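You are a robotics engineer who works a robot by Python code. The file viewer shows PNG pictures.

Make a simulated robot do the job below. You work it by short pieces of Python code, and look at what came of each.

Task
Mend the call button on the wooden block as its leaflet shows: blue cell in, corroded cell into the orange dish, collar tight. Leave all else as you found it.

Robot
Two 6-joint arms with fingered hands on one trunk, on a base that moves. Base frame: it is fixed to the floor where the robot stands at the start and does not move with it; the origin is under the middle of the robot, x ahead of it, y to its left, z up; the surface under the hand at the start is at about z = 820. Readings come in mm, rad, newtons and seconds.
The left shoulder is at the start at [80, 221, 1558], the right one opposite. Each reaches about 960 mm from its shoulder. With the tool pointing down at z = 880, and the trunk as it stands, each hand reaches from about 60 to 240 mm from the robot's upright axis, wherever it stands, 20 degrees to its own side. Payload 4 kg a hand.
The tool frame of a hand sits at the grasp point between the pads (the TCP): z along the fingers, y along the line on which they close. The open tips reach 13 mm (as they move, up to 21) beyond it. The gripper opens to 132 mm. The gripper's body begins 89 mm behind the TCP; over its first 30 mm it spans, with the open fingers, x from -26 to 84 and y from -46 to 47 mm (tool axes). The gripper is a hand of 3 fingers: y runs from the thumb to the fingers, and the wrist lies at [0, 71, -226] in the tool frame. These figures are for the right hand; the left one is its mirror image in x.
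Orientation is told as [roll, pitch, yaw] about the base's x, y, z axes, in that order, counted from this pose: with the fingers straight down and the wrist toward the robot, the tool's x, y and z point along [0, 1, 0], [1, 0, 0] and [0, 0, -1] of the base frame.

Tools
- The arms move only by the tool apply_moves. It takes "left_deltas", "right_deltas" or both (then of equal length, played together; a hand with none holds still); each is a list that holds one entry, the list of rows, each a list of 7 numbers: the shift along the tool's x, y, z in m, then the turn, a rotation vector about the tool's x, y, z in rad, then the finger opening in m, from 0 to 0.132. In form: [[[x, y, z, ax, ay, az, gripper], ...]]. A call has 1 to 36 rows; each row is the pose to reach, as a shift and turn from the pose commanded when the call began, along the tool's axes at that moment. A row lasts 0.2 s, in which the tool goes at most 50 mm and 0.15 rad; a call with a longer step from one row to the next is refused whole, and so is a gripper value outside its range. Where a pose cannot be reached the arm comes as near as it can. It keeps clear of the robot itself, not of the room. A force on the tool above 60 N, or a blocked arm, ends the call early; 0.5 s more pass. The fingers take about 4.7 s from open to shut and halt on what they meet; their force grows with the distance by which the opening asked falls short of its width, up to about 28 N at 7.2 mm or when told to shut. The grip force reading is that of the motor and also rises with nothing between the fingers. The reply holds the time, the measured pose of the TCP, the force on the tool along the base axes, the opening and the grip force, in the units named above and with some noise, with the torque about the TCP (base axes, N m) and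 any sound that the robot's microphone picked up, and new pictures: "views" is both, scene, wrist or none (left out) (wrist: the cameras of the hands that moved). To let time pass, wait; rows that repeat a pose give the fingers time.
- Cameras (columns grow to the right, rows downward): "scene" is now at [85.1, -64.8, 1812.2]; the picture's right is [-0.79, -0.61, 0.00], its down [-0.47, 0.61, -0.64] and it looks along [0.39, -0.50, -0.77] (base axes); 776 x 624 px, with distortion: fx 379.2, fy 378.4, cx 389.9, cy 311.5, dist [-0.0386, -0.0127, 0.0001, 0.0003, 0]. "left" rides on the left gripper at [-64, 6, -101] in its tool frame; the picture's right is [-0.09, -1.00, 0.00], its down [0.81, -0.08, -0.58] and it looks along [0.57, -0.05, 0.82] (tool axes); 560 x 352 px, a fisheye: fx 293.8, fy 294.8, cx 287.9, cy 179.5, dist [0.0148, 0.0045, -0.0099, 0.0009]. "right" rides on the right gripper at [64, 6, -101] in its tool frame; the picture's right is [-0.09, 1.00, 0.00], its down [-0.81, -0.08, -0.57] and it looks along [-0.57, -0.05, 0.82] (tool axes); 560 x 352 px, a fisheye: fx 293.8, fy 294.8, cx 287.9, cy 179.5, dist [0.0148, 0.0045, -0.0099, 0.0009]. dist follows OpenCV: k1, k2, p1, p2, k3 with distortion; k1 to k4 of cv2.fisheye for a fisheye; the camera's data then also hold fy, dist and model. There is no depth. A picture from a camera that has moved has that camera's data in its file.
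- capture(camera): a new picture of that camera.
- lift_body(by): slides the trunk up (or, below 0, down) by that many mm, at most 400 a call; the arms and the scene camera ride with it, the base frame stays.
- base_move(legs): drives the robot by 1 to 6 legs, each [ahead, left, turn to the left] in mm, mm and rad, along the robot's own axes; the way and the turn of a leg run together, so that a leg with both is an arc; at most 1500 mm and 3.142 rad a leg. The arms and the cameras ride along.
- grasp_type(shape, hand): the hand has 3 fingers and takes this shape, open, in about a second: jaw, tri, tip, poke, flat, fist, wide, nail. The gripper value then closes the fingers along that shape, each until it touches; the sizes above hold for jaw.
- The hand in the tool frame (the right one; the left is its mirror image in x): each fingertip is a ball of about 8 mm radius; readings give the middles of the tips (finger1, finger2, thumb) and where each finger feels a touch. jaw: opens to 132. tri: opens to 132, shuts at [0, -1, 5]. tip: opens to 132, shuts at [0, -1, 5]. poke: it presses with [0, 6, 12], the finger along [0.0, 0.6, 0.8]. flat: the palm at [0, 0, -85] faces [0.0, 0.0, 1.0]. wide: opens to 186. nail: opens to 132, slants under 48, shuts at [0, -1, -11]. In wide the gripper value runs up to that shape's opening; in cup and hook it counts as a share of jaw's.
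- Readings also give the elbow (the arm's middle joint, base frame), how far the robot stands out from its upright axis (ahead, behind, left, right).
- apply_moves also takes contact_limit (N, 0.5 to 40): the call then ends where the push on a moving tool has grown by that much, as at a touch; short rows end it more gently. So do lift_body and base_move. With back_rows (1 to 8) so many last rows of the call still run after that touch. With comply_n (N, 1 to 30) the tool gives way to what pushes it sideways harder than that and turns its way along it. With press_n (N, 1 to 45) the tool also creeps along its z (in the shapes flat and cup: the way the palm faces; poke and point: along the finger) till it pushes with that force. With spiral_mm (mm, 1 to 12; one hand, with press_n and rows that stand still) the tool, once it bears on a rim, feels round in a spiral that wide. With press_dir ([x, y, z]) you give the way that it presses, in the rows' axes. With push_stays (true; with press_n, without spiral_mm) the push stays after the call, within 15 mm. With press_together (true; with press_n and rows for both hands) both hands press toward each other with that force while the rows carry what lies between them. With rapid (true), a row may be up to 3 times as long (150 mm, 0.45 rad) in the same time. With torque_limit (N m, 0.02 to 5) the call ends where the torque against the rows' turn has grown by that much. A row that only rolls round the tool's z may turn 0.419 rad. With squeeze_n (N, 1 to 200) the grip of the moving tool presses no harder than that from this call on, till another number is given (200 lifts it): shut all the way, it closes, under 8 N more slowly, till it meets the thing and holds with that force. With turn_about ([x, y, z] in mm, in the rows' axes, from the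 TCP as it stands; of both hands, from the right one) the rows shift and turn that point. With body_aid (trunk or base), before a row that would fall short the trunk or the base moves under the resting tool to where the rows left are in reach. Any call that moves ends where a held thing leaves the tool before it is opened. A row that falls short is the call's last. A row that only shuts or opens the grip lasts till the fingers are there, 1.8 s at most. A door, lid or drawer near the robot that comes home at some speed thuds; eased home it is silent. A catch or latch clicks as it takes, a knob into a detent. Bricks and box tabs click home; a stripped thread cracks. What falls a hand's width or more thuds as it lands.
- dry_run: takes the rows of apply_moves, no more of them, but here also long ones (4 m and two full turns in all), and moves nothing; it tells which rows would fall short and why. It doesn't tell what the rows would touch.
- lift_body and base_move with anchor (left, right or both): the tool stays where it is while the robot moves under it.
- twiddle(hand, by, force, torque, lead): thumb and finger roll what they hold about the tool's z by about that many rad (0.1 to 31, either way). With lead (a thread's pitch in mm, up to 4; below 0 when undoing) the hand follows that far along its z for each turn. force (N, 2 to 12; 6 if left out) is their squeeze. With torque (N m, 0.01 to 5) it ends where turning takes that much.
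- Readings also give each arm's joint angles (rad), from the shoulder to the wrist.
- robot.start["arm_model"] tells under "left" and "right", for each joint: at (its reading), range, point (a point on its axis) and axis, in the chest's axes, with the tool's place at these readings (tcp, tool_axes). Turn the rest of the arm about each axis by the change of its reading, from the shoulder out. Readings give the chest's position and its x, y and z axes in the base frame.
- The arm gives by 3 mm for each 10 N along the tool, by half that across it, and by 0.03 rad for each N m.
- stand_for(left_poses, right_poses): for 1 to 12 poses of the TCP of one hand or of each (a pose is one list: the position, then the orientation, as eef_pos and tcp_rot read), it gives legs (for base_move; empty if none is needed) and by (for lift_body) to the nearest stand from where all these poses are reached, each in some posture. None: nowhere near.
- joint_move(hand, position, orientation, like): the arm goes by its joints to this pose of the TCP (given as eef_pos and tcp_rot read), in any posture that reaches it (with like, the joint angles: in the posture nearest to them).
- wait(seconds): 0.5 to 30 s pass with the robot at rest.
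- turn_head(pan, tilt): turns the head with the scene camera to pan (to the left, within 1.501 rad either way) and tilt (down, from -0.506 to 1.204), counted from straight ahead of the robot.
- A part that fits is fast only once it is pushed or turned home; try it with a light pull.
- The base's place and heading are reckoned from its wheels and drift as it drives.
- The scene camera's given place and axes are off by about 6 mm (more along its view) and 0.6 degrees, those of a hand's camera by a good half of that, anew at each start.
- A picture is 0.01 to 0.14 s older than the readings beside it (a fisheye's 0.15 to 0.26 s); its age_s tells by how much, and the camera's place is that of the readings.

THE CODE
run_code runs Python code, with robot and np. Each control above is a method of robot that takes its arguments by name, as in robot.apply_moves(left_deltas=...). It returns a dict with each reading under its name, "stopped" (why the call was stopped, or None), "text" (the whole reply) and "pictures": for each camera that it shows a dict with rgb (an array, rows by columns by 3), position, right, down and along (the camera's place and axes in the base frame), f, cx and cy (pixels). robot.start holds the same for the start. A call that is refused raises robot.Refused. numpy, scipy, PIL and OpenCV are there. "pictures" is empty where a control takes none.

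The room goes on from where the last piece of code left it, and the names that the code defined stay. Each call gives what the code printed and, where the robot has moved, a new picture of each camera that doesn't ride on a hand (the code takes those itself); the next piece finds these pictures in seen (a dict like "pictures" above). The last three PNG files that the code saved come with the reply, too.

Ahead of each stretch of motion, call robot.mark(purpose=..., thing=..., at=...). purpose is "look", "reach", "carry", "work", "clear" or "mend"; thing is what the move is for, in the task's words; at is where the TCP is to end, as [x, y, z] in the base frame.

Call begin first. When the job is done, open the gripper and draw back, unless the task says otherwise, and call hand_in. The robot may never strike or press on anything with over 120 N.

Request:
begin()

```text
The code runs in /workdir/runs/start0.
t: 0.0
left_eef_pos: [489.4, -44.1, 925.4]
left_tcp_rot: [0.0, 0.0, -0.001]
left_wrist_force: [-0.7, 0.7, 0.2]
left_ft_torque: [0.03, -0.03, 0.0]
left_finger_gap: 132.0
left_finger_force: 0.0
left_shape: jaw
left_fingertips: [[-11.5, 74.4, 5.1], [12.8, 73.8, 5.4], [-0.3, -74.2, 4.0]]
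left_joint angles: [-0.506, 0.504, 0.0, 0.895, 0.351, -2.007, 0.555]
left_elbow: [266.1, 118.3, 1247.0]
right_eef_pos: [600.8, -221.1, 941.5]
right_tcp_rot: [0.001, 0.003, 0.0]
right_wrist_force: [-0.4, -0.1, -0.4]
right_ft_torque: [0.02, 0.02, -0.04]
right_finger_gap: 131.8
right_finger_force: 0.0
right_shape: jaw
right_fingertips: [[12.2, 74.0, 4.8], [-12.3, 73.7, 4.7], [0.1, -74.2, 4.0]]
right_joint angles: [0.0, 0.679, 0.0, 0.648, 0.0, -2.021, 0.0]
right_elbow: [345.6, -225.0, 1290.2]
trunk travel left (down, up): [-811.0, 29.0]
robot x, y, heading: [-3.1, -1.7, -0.001]
stands out: [726.0, 290.0, 317.0, 294.0]
chest position: [5.7, -0.6, 1558.4]
chest axes: [[1.0, 0.0, -0.0032], [0.0, 1.0, 0.0007], [0.0032, -0.0007, 1.0]]
head pan, tilt: [-0.911, 0.88]
at 0 s; pictures: scene
```

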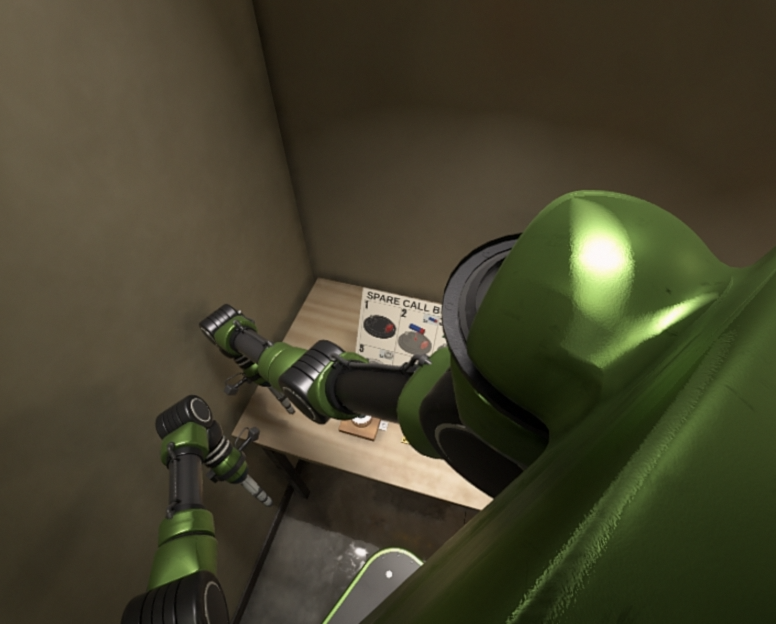

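```python
from PIL import Image
import cv2, json
print({k:v for k,v in robot.start.items() if k not in('pictures','text')})
def save(p,name,scale=1,crop=None):
    im=Image.fromarray(p['rgb'])
    if crop: im=im.crop(crop)
    if scale!=1: im=im.resize((int(im.width*scale),int(im.height*scale)),Image.LANCZOS)
    im.save(name)
for c in ['scene','left','right']:
    r=robot.capture(camera=c)
    p=r['pictures'][c]
    print({k:v for k,v in p.items() if k!='rgb'})
    save(p,c+'.png',2)
```

```text
{'stopped': None, 't': 0.0, 'left_eef_pos': [489.4, -44.1, 925.4], 'left_tcp_rot': [0.0, 0.0, -0.001], 'left_wrist_force': [-0.7, 0.7, 0.2], 'left_ft_torque': [0.03, -0.03, 0.0], 'left_finger_gap': 132.0, 'left_finger_force': 0.0, 'left_shape': 'jaw', 'left_fingertips': [[-11.5, 74.4, 5.1], [12.8, 73.8, 5.4], [-0.3, -74.2, 4.0]], 'left_joint angles': [-0.506, 0.504, 0.0, 0.895, 0.351, -2.007, 0.555], 'left_elbow': [266.1, 118.3, 1247.0], 'right_eef_pos': [600.8, -221.1, 941.5], 'right_tcp_rot': [0.001, 0.003, 0.0], 'right_wrist_force': [-0.4, -0.1, -0.4], 'right_ft_torque': [0.02, 0.02, -0.04], 'right_finger_gap': 131.8, 'right_finger_force': 0.0, 'right_shape': 'jaw', 'right_fingertips': [[12.2, 74.0, 4.8], [-12.3, 73.7, 4.7], [0.1, -74.2, 4.0]], 'right_joint angles': [0.0, 0.679, 0.0, 0.648, 0.0, -2.021, 0.0], 'right_elbow': [345.6, -225.0, 1290.2], 'trunk travel left (down, up)': [-811.0, 29.0], 'robot x, y, heading': [-3.1, -1.7, -0.001], 'stands out': [726.0, 290.0, 317.0, 294.0], 'chest position': [5.7, -0.6, 1558.4], 'chest axes': [[1.0, 0.0, -0.0032], [0.0, 1.0, 0.0007], [0.0032, -0.0007, 1.0]], 'head pan, tilt': [-0.911, 0.88], 'arm_model': {'left': {'at': [-0.50684, 0.50492, 0.0, 0.89553, 0.35046, -2.00695, 0.55571], 'range': [[-1.8675, 1.8675], [-1.15192, 2.16421], [0.0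, 0.0], [0.03491, 2.56563], [-2.86234, 2.86234], [-2.00713, 2.00713], [-3.00197, 3.00197]], 'point': [[74.7, 222.0, 103.8], [75.0, 222.0, 0.2], [122.9, 195.5, -98.1], [263.6, 117.6, -308.9], [352.5, 68.3, -364.6], [553.0, -43.0, -403.3], [508.3, -43.0, -457.1]], 'axis': [[-0.0032, 0.0007, 1.0], [-0.4854, -0.8743, -0.0009], [0.0, 0.0, 0.0], [-0.4854, -0.8743, -0.0009], [-0.8622, 0.4785, 0.1663], [-0.4062, -0.8491, 0.3376], [0.6387, 0.0004, 0.7694]], 'slides': [False, False, False, False, False, False, False], 'tcp': [483.5, -43.2, -629.2], 'tool_axes': [[0.0002, 1.0, -0.0007], [1.0, -0.0002, 0.0053], [0.0053, -0.0007, -1.0]]}, 'right': {'at': [0.0, 0.67858, 0.0, 0.64682, 0.0, -2.02161, 0.0], 'range': [[-1.8675, 1.8675], [-1.15192, 2.16421], [0.0, 0.0], [0.03491, 2.56563], [-2.86234, 2.86234], [-2.00713, 2.00713], [-3.00197, 3.00197]], 'point': [[74.7, -219.6, 104.2], [75.0, -219.7, 0.5], [145.9, -219.8, -86.8], [340.8, -219.9, -266.7], [437.9, -220.0, -329.8], [663.7, -220.0, -385.6], [619.0, -220.0, -439.4]], 'axis': [[0.0032, -0.0007, -1.0], [-0.0001, -1.0, 0.0007], [0.0, 0.0, 0.0], [-0.0001, -1.0, 0.0007], [0.9708, -0.0002, -0.2398], [0.0, -1.0, 0.0008], [-0.6388, -0.0006, -0.7694]], 'slides': [False, False, False, False, False, False, False], 'tcp': [594.2, -220.2, -611.5], 'tool_axes': [[0.0, 1.0, -0.0008], [1.0, 0.0, 0.0052], [0.0052, -0.0008, -1.0]]}}}
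{'position': array([  85.1,  -64.8, 1812.2]), 'right': array([-0.7903, -0.6127,  0.0021]), 'down': array([-0.474 ,  0.6093, -0.6357]), 'along': array([ 0.3882, -0.5034, -0.772 ]), 'f': 379.2, 'cx': 389.9, 'cy': 311.5, 'fy': 378.4, 'dist': array([-0.0386, -0.0127,  0.0001,  0.0003,  0.    ]), 'model': 'radial', 'age_s': 0.085}
{'position': array([ 495.9, -110.2, 1027.6]), 'right': array([-0.9957, -0.0924,  0.002 ]), 'down': array([-0.0744,  0.8142,  0.5758]), 'along': array([-0.0548,  0.5731, -0.8176]), 'f': 293.8, 'cx': 287.9, 'cy': 179.5, 'fy': 294.8, 'dist': array([ 0.0148,  0.0045, -0.0099,  0.0009]), 'model': 'fisheye', 'age_s': 0.169}
{'position': array([ 607.9, -156.5, 1043.1]), 'right': array([ 0.9957, -0.0928, -0.0014]), 'down': array([-0.0752, -0.815 ,  0.5745]), 'along': array([-0.0544, -0.5719, -0.8185]), 'f': 293.8, 'cx': 287.9, 'cy': 179.5, 'fy': 294.8, 'dist': array([ 0.0148,  0.0045, -0.0099,  0.0009]), 'model': 'fisheye', 'age_s': 0.183}
at 0 s; pictures: scene.png, left.png, right.png
```

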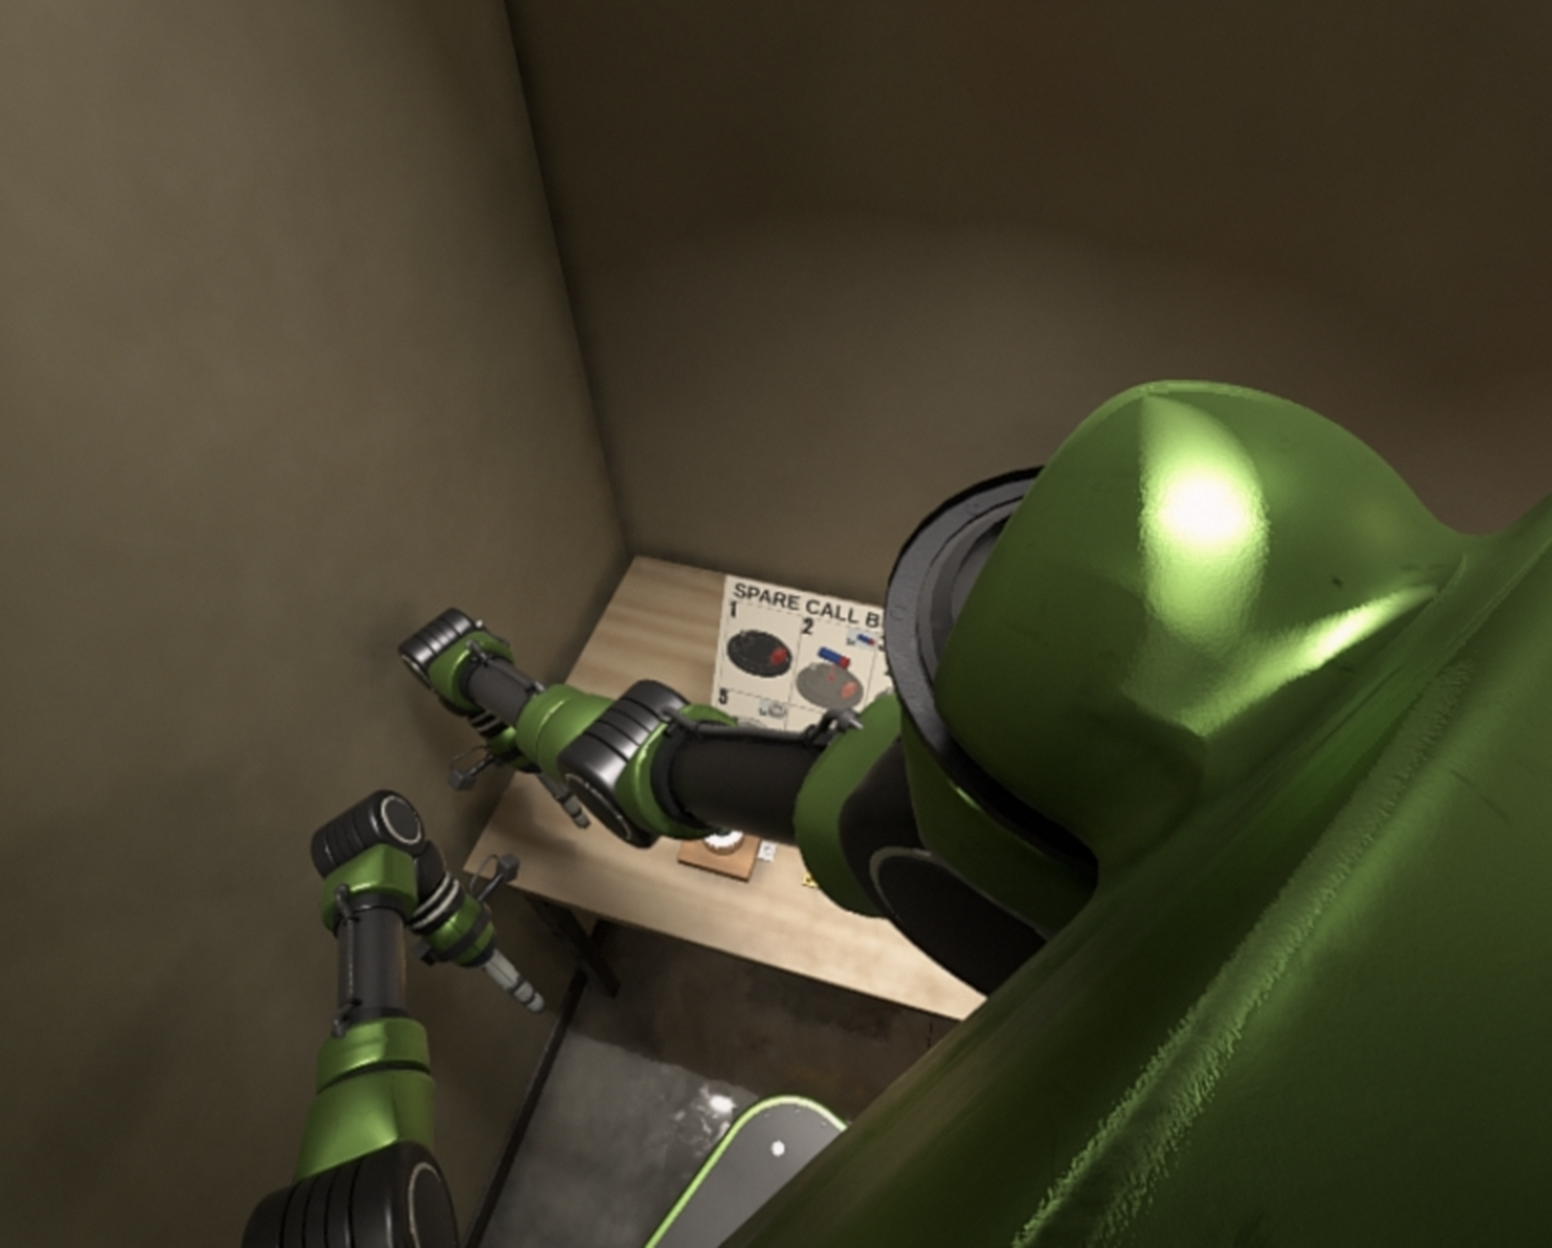

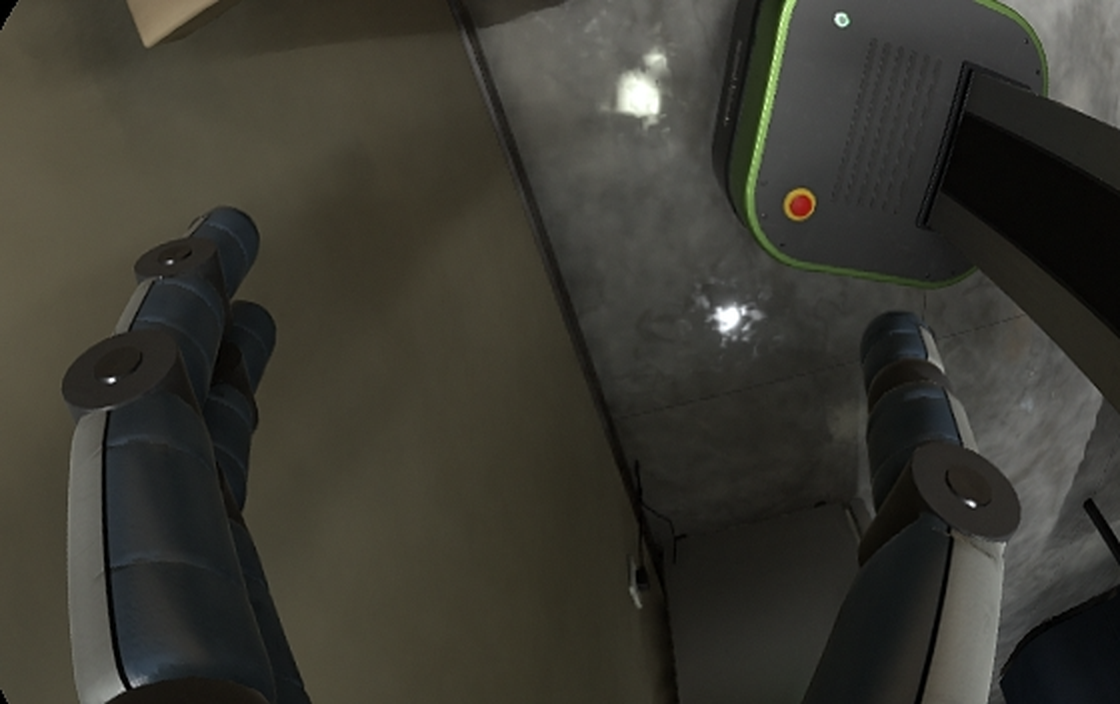

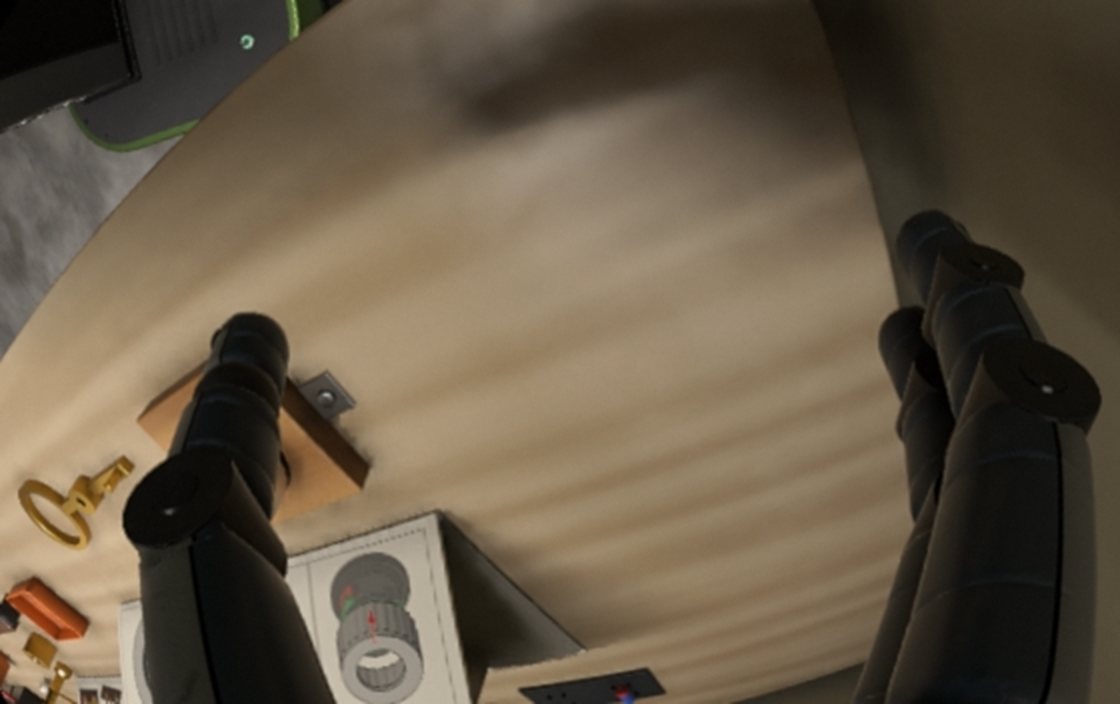

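```python
def K(p): return np.array([[p['f'],0,p['cx']],[0,p['fy'],p['cy']],[0,0,1.]])
def ray(p,u,v):
    pt=np.array([[[u,v]]],float)
    if p['model']=='fisheye': n=cv2.fisheye.undistortPoints(pt,K(p),np.array(p['dist'],float))[0,0]
    else: n=cv2.undistortPointsIter(pt,K(p),np.array(p['dist'],float),None,None,(3,100,1e-9))[0,0]
    d=n[0]*np.array(p['right'])+n[1]*np.array(p['down'])+np.array(p['along'])
    return d/np.linalg.norm(d)
def hit(p,u,v,z):
    d=ray(p,u,v); o=np.array(p['position']); return o+d*(z-o[2])/d[2]
def proj(p,X):
    X=np.atleast_2d(np.array(X,float))-np.array(p['position'])
    Xc=np.stack([X@np.array(p['right']),X@np.array(p['down']),X@np.array(p['along'])],1)
    if p['model']=='fisheye':
        r=np.hypot(Xc[:,0],Xc[:,1]); th=np.arctan2(r,Xc[:,2]); k=p['dist']
        td=th*(1+k[0]*th**2+k[1]*th**4+k[2]*th**6+k[3]*th**8)
        return np.stack([p['cx']+p['f']*td*Xc[:,0]/np.maximum(r,1e-9),p['cy']+p['fy']*td*Xc[:,1]/np.maximum(r,1e-9)],1)
    return cv2.projectPoints(Xc,np.zeros(3),np.zeros(3),K(p),np.array(p['dist'],float))[0][:,0]
np.set_printoptions(precision=3,suppress=True)
S0=robot.capture(camera='scene')['pictures']['scene'];L0=robot.capture(camera='left')['pictures']['left'];R0=robot.capture(camera='right')['pictures']['right']
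for n,u,v,z in [('tab corner',465,872,820),('tab front',965,1020,820),('tab back corner',637,557,820),('block',680,860,835),('block',748,878,835),('wallfloor',585,975,0),('wallfloor',470,1245,0),('leg',612,995,0),('base corner',790,1098,300)]:
    print(n,hit(S0,u/2,v/2,z))
for n,u,v,z in [('wf',462,10,0),('wf',615,420,0),('wf',660,560,0),('thing',850,500,0),('thing',670,540,0)]:
    print(n,hit(L0,u/2,v/2,z))
for n,u,v,z in [('key',70,505,820),('dish',50,610,820),('leaflet',438,512,820),('leaflet',585,652,820),('tray',620,692,820),('block',140,418,835),('block',362,488,835),('te',0,360,820),('te',345,5,820),('ts',815,5,820),('ts',895,300,820)]:
    print(n,hit(R0,u/2,v/2,z))
save(S0,'a.png',5,(300,260,480,470))
```

```text
tab corner [ 651.943 -108.019  820.   ]
tab front [  31.582 -360.568  820.   ]
tab back corner [ 886.086 -675.262  820.   ]
block [ 430.421 -296.639  835.   ]
block [ 343.508 -333.354  835.   ]
wallfloor [ 711.653 -161.346    0.   ]
wallfloor [521.99  325.697   0.   ]
leg [ 633.296 -169.178    0.   ]
base corner [ 180.877 -221.913  300.   ]
wf [679.865 -74.433   0.   ]
wf [320.544 773.552   0.   ]
wf [ 108.798 1316.245    0.   ]
thing [-406.289 1031.686    0.   ]
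thing [  99.175 1216.199    0.   ]
key [ 158.207 -421.525  820.   ]
dish [-111.901 -639.362  820.   ]
leaflet [ 500.98  -415.393  820.   ]
leaflet [ 573.635 -601.369  820.   ]
tray [ 599.014 -691.779  820.   ]
block [ 337.826 -320.227  835.   ]
block [ 469.147 -377.003  835.   ]
te [ 195.349 -276.558  820.   ]
te [ 522.729 -145.504  820.   ]
ts [ 696.37 -161.19  820.  ]
ts [ 747.875 -292.246  820.   ]
at 0 s; pictures: a.png
```

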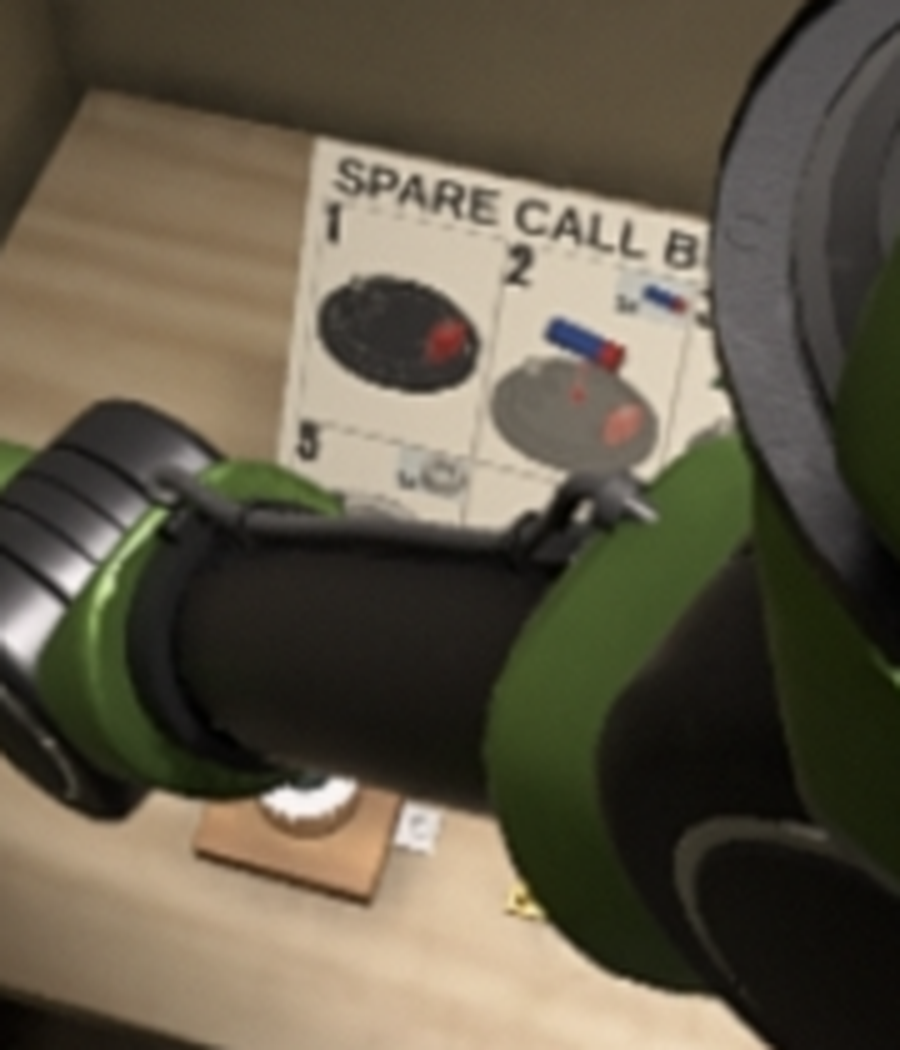

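```python
from scipy.spatial.transform import Rotation as Rot
from scipy.optimize import least_squares
AM=robot.start['arm_model']
R00=np.array([[0,1,0],[1,0,0],[0,0,-1.]]).T
def rpy2R(r): return Rot.from_euler('xyz',r).as_matrix()@R00
def R2rpy(R): return Rot.from_matrix(R@R00.T).as_euler('xyz')
def fk(h,q):
    m=AM[h]; R=np.eye(3); t=np.zeros(3); pts=[]
    for i in range(7):
        ax=np.array(m['axis'][i]); p=np.array(m['point'][i])
        pts.append(R@p+t)
        if np.linalg.norm(ax)<.1: continue
        Ri=Rot.from_rotvec(ax/np.linalg.norm(ax)*(q[i]-m['at'][i])).as_matrix()
        t=R@(p-Ri@p)+t; R=R@Ri
    return R@np.array(m['tcp'])+t, R@np.array(m['tool_axes']).T, np.array(pts)
idx=[0,1,3,4,5,6]
def ik(h,p,R,n=12,q0=None,seed=0):
    m=AM[h]; rg=np.array(m['range'])[idx]; rs=np.random.RandomState(seed); out=[]
    def f(x):
        q=np.zeros(7); q[idx]=x; pp,RR,_=fk(h,q)
        return np.r_[(pp-p)/200,Rot.from_matrix(RR@R.T).as_rotvec()]
    for k in range(n):
        x0=np.clip(np.array(q0)[idx],rg[:,0]+1e-3,rg[:,1]-1e-3) if (q0 is not None and k==0) else rs.uniform(rg[:,0],rg[:,1])
        s=least_squares(f,x0,bounds=(rg[:,0],rg[:,1]),max_nfev=60)
        if s.cost<1e-5:
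            q=np.zeros(7); q[idx]=s.x
            if not any(np.abs(q-o).max()<.05 for o in out): out.append(q)
    return out
A=np.array([.926,.378,0]);B=np.array([.378,-.926,0])
d=ray(S0,363,288);o=S0['position'];s=(307-o@A)/(d@A);X=o+s*d;print('leaflet top',X,X@A,X@B)
for z in (0,450): 
    X=hit(L0,502,335,z);print('chair?',X,X@A,X@B)
import time;t=time.time()
for yaw in np.arange(-3,3.2,.75):
    print(round(yaw,2),[np.round(q,2).tolist() for q in ik('right',np.array([480,-50,-520.]),rpy2R([0,0,yaw]),n=8)])
print(time.time()-t)
save(R0,'a.png',6,(0,200,140,352));save(R0,'b.png',6,(140,250,360,352))
```

```text
leaflet top [ 562.939 -566.883 1073.202] 307.00000000000006 737.7244070523344
chair? [-2358.346  2653.314     0.   ] -1180.875341191274 -3348.423220647179
chair? [-1108.433  1443.134   450.   ] -480.90413300124544 -1755.329235350146
-3.0 [[-0.45, -0.01, 0.0, 1.92, -0.2, -1.25, -2.84]]
-2.25 [[-0.31, 0.01, 0.0, 1.9, 0.38, -1.32, 2.58], [-0.31, 0.01, 0.0, 1.9, -2.77, 1.32, -0.56]]
-1.5 [[-0.24, 0.12, 0.0, 1.76, 0.7, -1.71, 1.9], [-0.24, 0.12, 0.0, 1.77, -2.45, 1.71, -1.24]]
-0.75 []
0.0 []
0.75 []
1.5 []
2.25 [[-0.56, 0.13, 0.0, 1.76, 2.44, 1.74, 1.27], [-0.56, 0.13, 0.0, 1.76, -0.7, -1.74, -1.87]]
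3.0 [[-0.49, 0.02, 0.0, 1.89, 2.74, 1.34, 0.61], [-0.49, 0.02, 0.0, 1.89, -0.4, -1.34, -2.53]]
1.801529884338379
at 0 s; pictures: a.png, b.png
```

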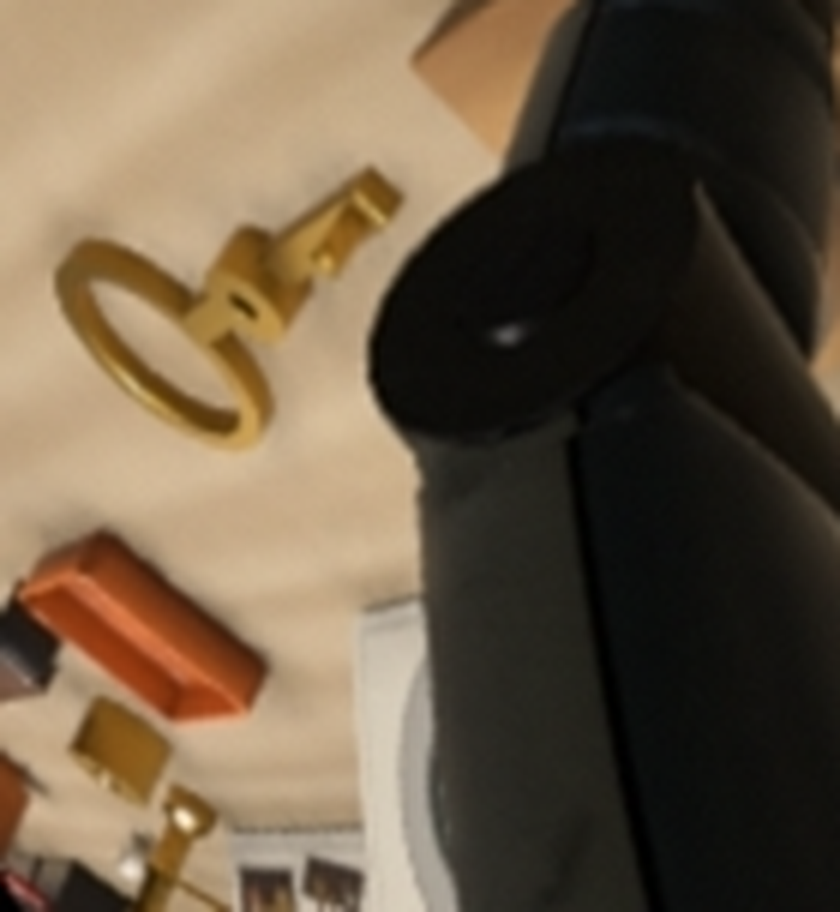

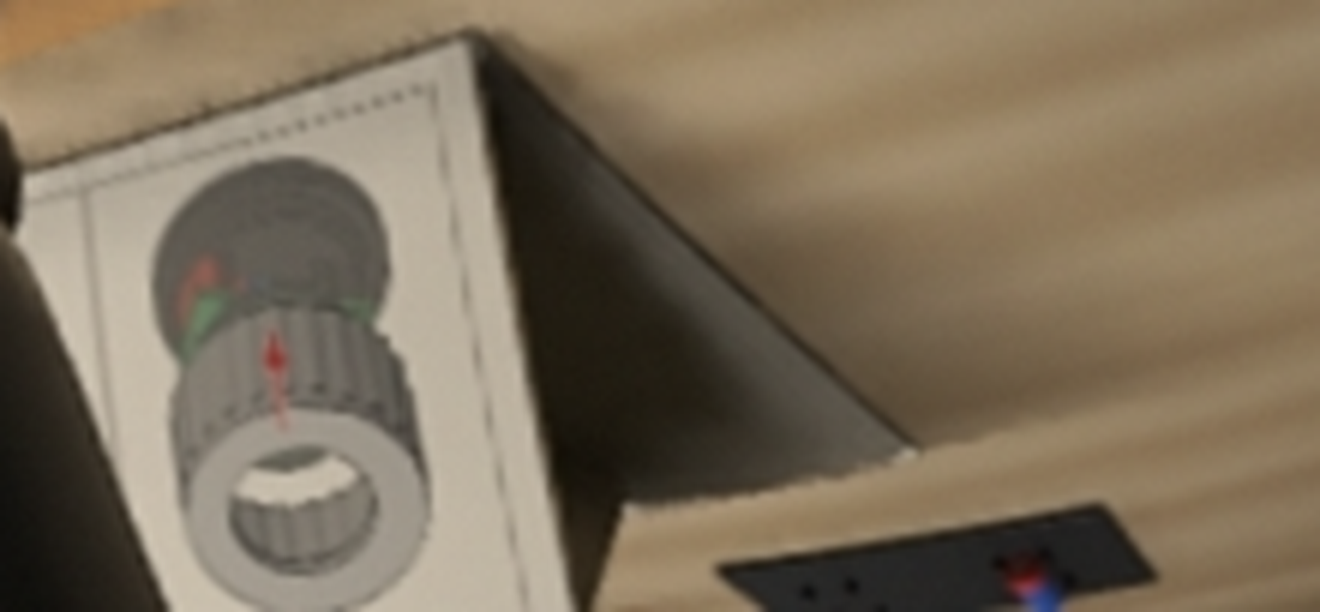

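```python
def show(r,keys=None):
    for k,v in r.items():
        if k in('pictures','text','arm_model'): continue
        if keys is None or any(s in k for s in keys): print(k,':',v)
robot.mark(purpose='reach',thing='call button on the wooden block',at=[7,-493,941])
r=robot.base_move(legs=[[-100,120,-1.184]]); show(r)
robot.mark(purpose='look',thing='leaflet and call button',at=r['right_eef_pos'])
r=robot.turn_head(pan=0.12,tilt=0.92)
S1=r['pictures']['scene']; save(S1,'a.png',4,(200,180,580,450))
L1=robot.capture(camera='left')['pictures']['left'];R1=robot.capture(camera='right')['pictures']['right']
save(L1,'b.png',2.5);save(R1,'c.png',2.5)
```

```text
stopped : None
t : 3.3
left_eef_pos : [130.0, -324.9, 925.0]
left_tcp_rot : [0.001, 0.002, -1.18]
left_wrist_force : [-0.4, -0.4, 0.6]
left_ft_torque : [0.02, 0.0, 0.0]
left_finger_gap : 132.0
left_finger_force : 0.0
left_shape : jaw
left_fingertips : [[-11.5, 74.4, 5.1], [12.8, 73.8, 5.4], [-0.3, -74.2, 4.0]]
left_joint angles : [-0.506, 0.508, 0.0, 0.89, 0.349, -2.007, 0.555]
left_elbow : [197.1, -56.2, 1249.4]
right_eef_pos : [7.7, -492.7, 942.4]
right_tcp_rot : [0.003, 0.002, -1.182]
right_wrist_force : [0.3, 0.5, 0.5]
right_ft_torque : [0.0, -0.02, -0.02]
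right_finger_gap : 131.8
right_finger_force : 0.0
right_shape : jaw
right_fingertips : [[12.2, 74.0, 4.8], [-12.3, 73.7, 4.7], [0.1, -74.2, 4.0]]
right_joint angles : [0.0, 0.682, 0.0, 0.641, 0.0, -2.019, -0.002]
right_elbow : [-90.7, -256.7, 1291.6]
trunk travel left (down, up) : [-811.0, 29.0]
robot x, y, heading : [-12.2, 144.8, -1.185]
stands out : [726.0, 290.0, 317.0, 294.0]
chest position : [-13.7, 141.9, 1558.4]
chest axes : [[0.3796, -0.9251, -0.003], [0.9251, 0.3796, 0.0009], [0.0003, -0.0031, 1.0]]
head pan, tilt : [-0.911, 0.88]
at 5 s; pictures: scene, a.png, b.png, c.png
```

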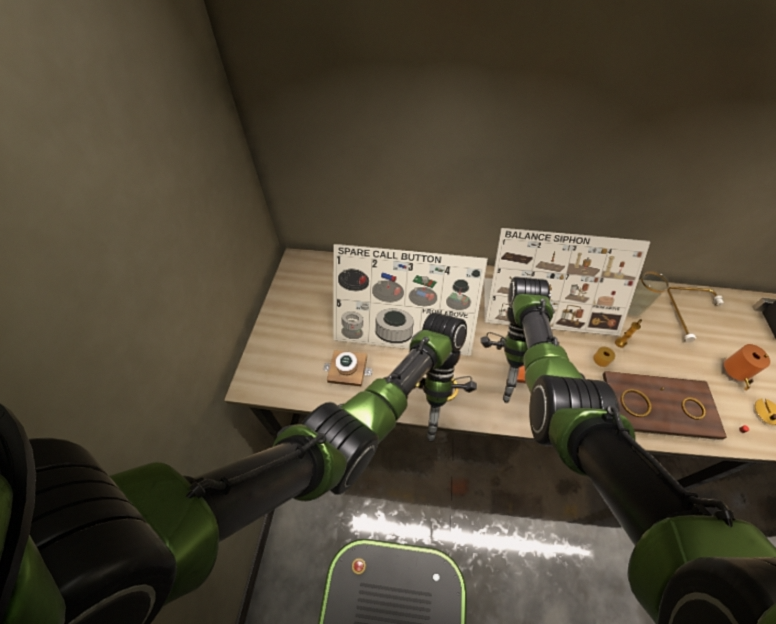

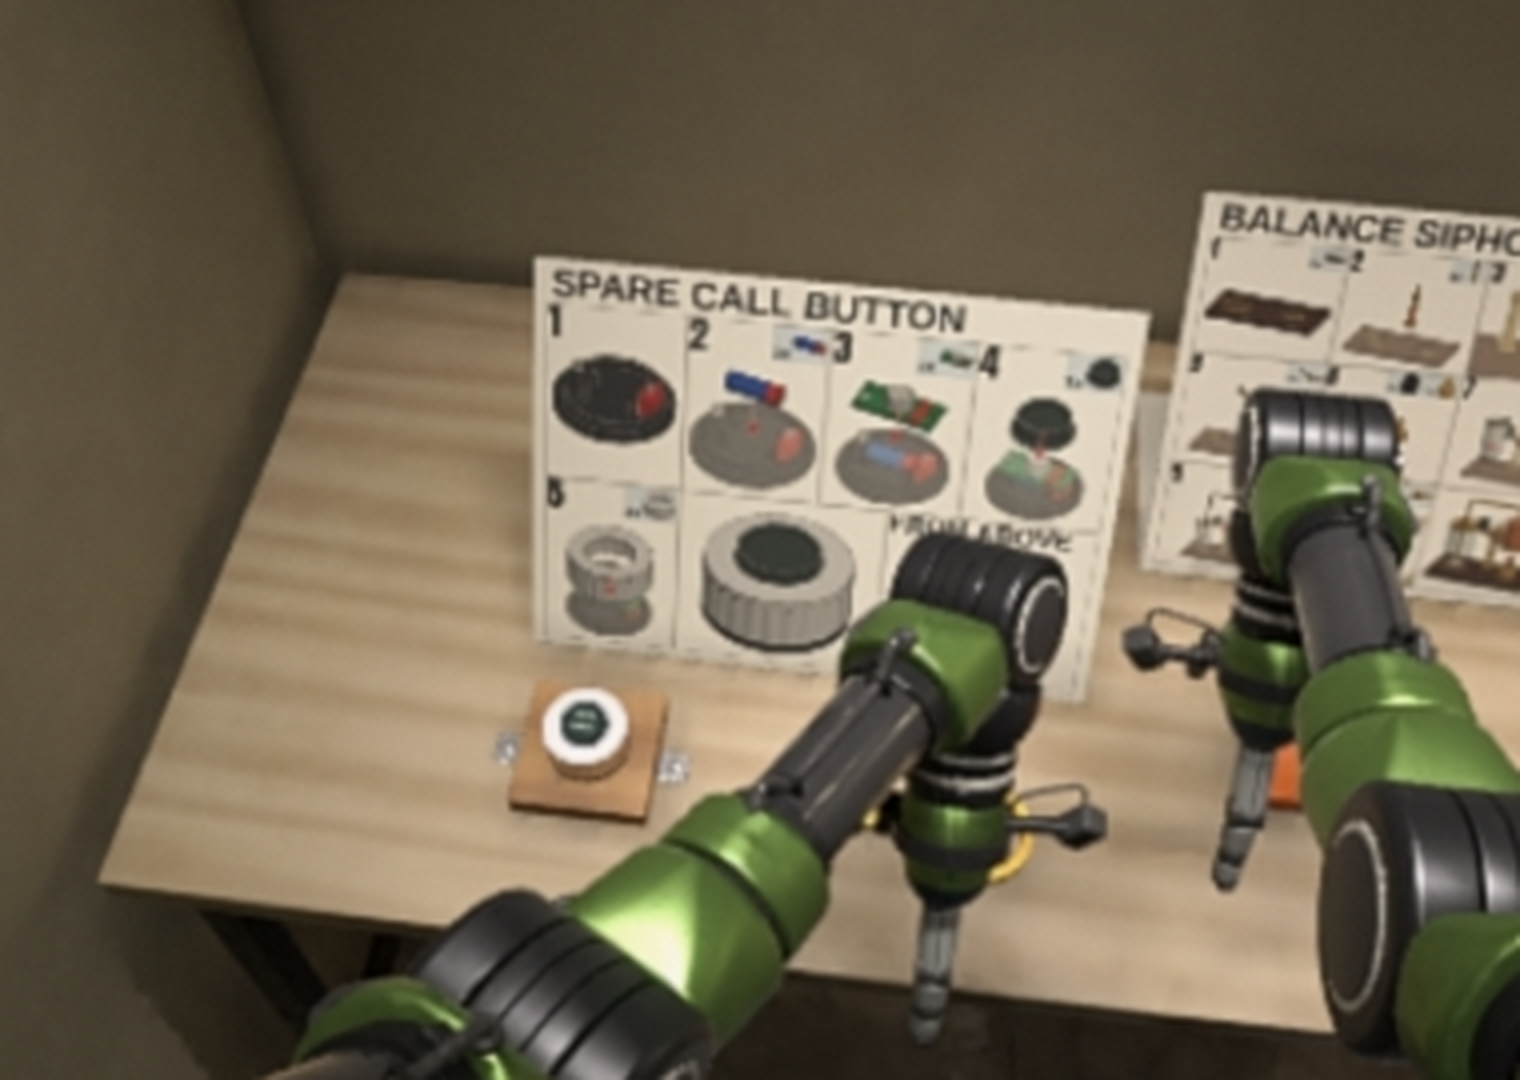

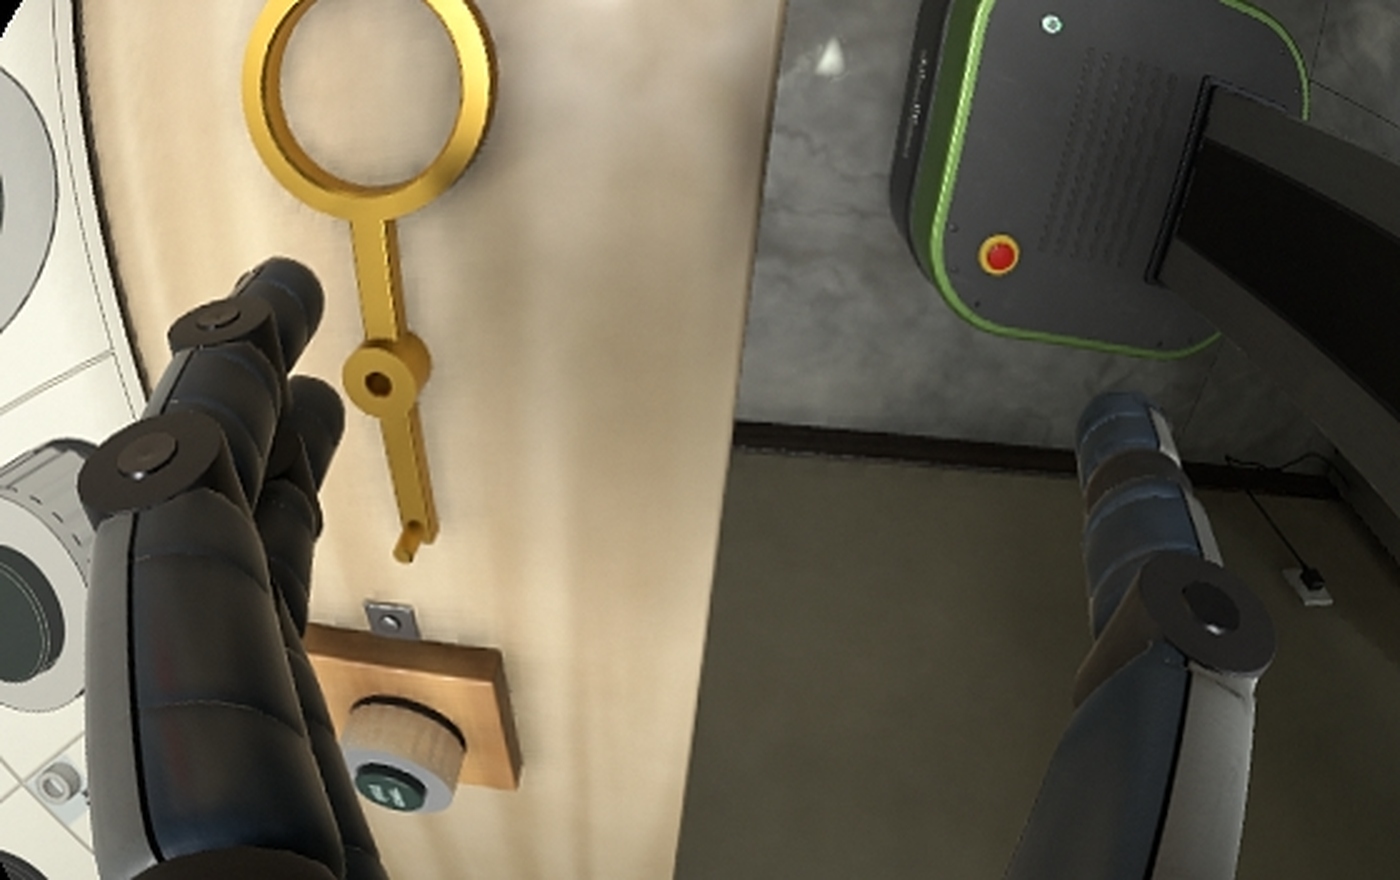

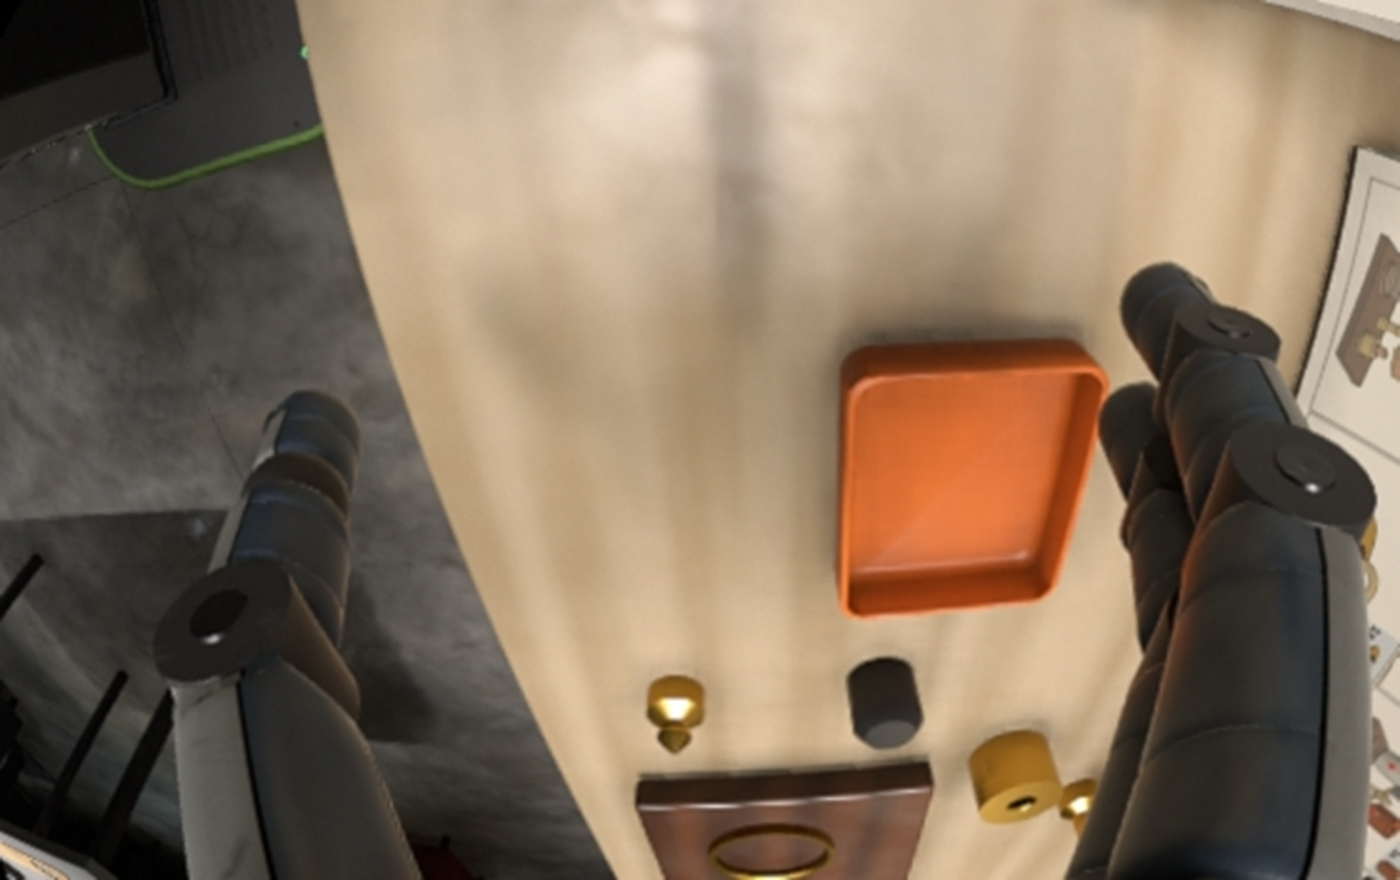

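```python
H=-1.184
RT=Rot.from_euler('z',H).as_matrix()   # table frame (X ahead, Y left) -> base
def T(X): return RT.T@np.array(X,float)
def W(X): return RT@np.array(X,float)
def avg(c,n=8):
    ps=[robot.capture(camera=c)['pictures'][c] for i in range(n)]
    p=dict(ps[-1]); p['rgb']=np.mean([q['rgb'].astype(float) for q in ps],0).round().astype(np.uint8)
    for k in('position','right','down','along'): p[k]=np.mean([q[k] for q in ps],0)
    return p
def tri(obs):
    M=np.zeros((3,3));b=np.zeros(3);rs=[]
    for p,u,v in obs:
        d=ray(p,u,v);P=np.eye(3)-np.outer(d,d);M+=P;b+=P@p['position'];rs.append((P,p['position']))
    X=np.linalg.solve(M,b); return T(X),[round(float(np.linalg.norm(P@(X-o))),1) for P,o in rs]
S1=avg('scene',12);L1=avg('left');R1=avg('right')
save(S1,'a.png',10,(330,240,492,356))
save(S1,'b.png',14,(315,340,385,395))
save(L1,'c.png',8,(110,230,220,335))
s=lambda u,v:(S1,200+u/4-.5,180+v/4-.5)
print('leaf TL',tri([s(535,257),(S0,300+317/5-.5,260+138/5-.5)]))
print('leaf BL',tri([s(535,642),(R0,140+470/6-.5,250+32/6-.5)]))
print('block FL',tri([s(510,803),(L1,517/2.5-.5,790/2.5-.5),(S0,300+195/5-.5,260+850/5-.5)]))
print('block FR',tri([s(646,818),(L1,495/2.5-.5,680/2.5-.5),(S0,300+370/5-.5,260+895/5-.5),(R0,68.5,210)]))
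print('cap',tri([s(585,720),(L1,389/2.5-.5,790/2.5-.5)]))
for n,u,v,z in [('leafBR',1085,702,820),('leafTR',1148,313,1073),('tabFL',100,880,820),('tabBL',345,272,820),('leaf2BL',1142,570,820)]: print(n,T(hit(*s(u,v),z)))
for u,v in [(850,378),(1108,370),(1055,597),(845,617)]: print('dish',T(hit(R1,u/2.5,v/2.5,840)))
for u,v,z in [(720,570,821),(1105,505,821),(1158,578,821),(1025,578,828),(1040,605,828)]: print('mat',T(hit(R0,140+u/6-.5,250+v/6-.5,z)))
```

```text
leaf TL (array([ 729.184,  303.456, 1085.734]), [1.0, 1.0])
leaf BL (array([579.734, 302.762, 816.176]), [3.9, 3.9])
block FL (array([431.19 , 286.672, 846.863]), [1.4, 2.1, 2.2])
block FR (array([430.329, 192.068, 842.245]), [4.5, 1.9, 6.0, 8.3])
cap (array([481.138, 238.837, 881.864]), [2.8, 2.8])
leafBR [ 579.671 -119.265  820.   ]
leafTR [ 738.942 -120.45  1073.   ]
tabFL [348.782 565.298 820.   ]
tabBL [965.68  569.171 820.   ]
leaf2BL [ 708.476 -165.251  820.   ]
dish [ 497.825 -230.523  840.   ]
dish [ 589.793 -233.307  840.   ]
dish [ 591.315 -344.911  840.   ]
dish [ 497.833 -343.409  840.   ]
mat [815.922 214.987 821.   ]
mat [825.404 337.86  821.   ]
mat [887.063 330.903 821.   ]
mat [848.552 302.186 828.   ]
mat [871.662 296.981 828.   ]
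at 5 s; pictures: a.png, b.png, c.png
```

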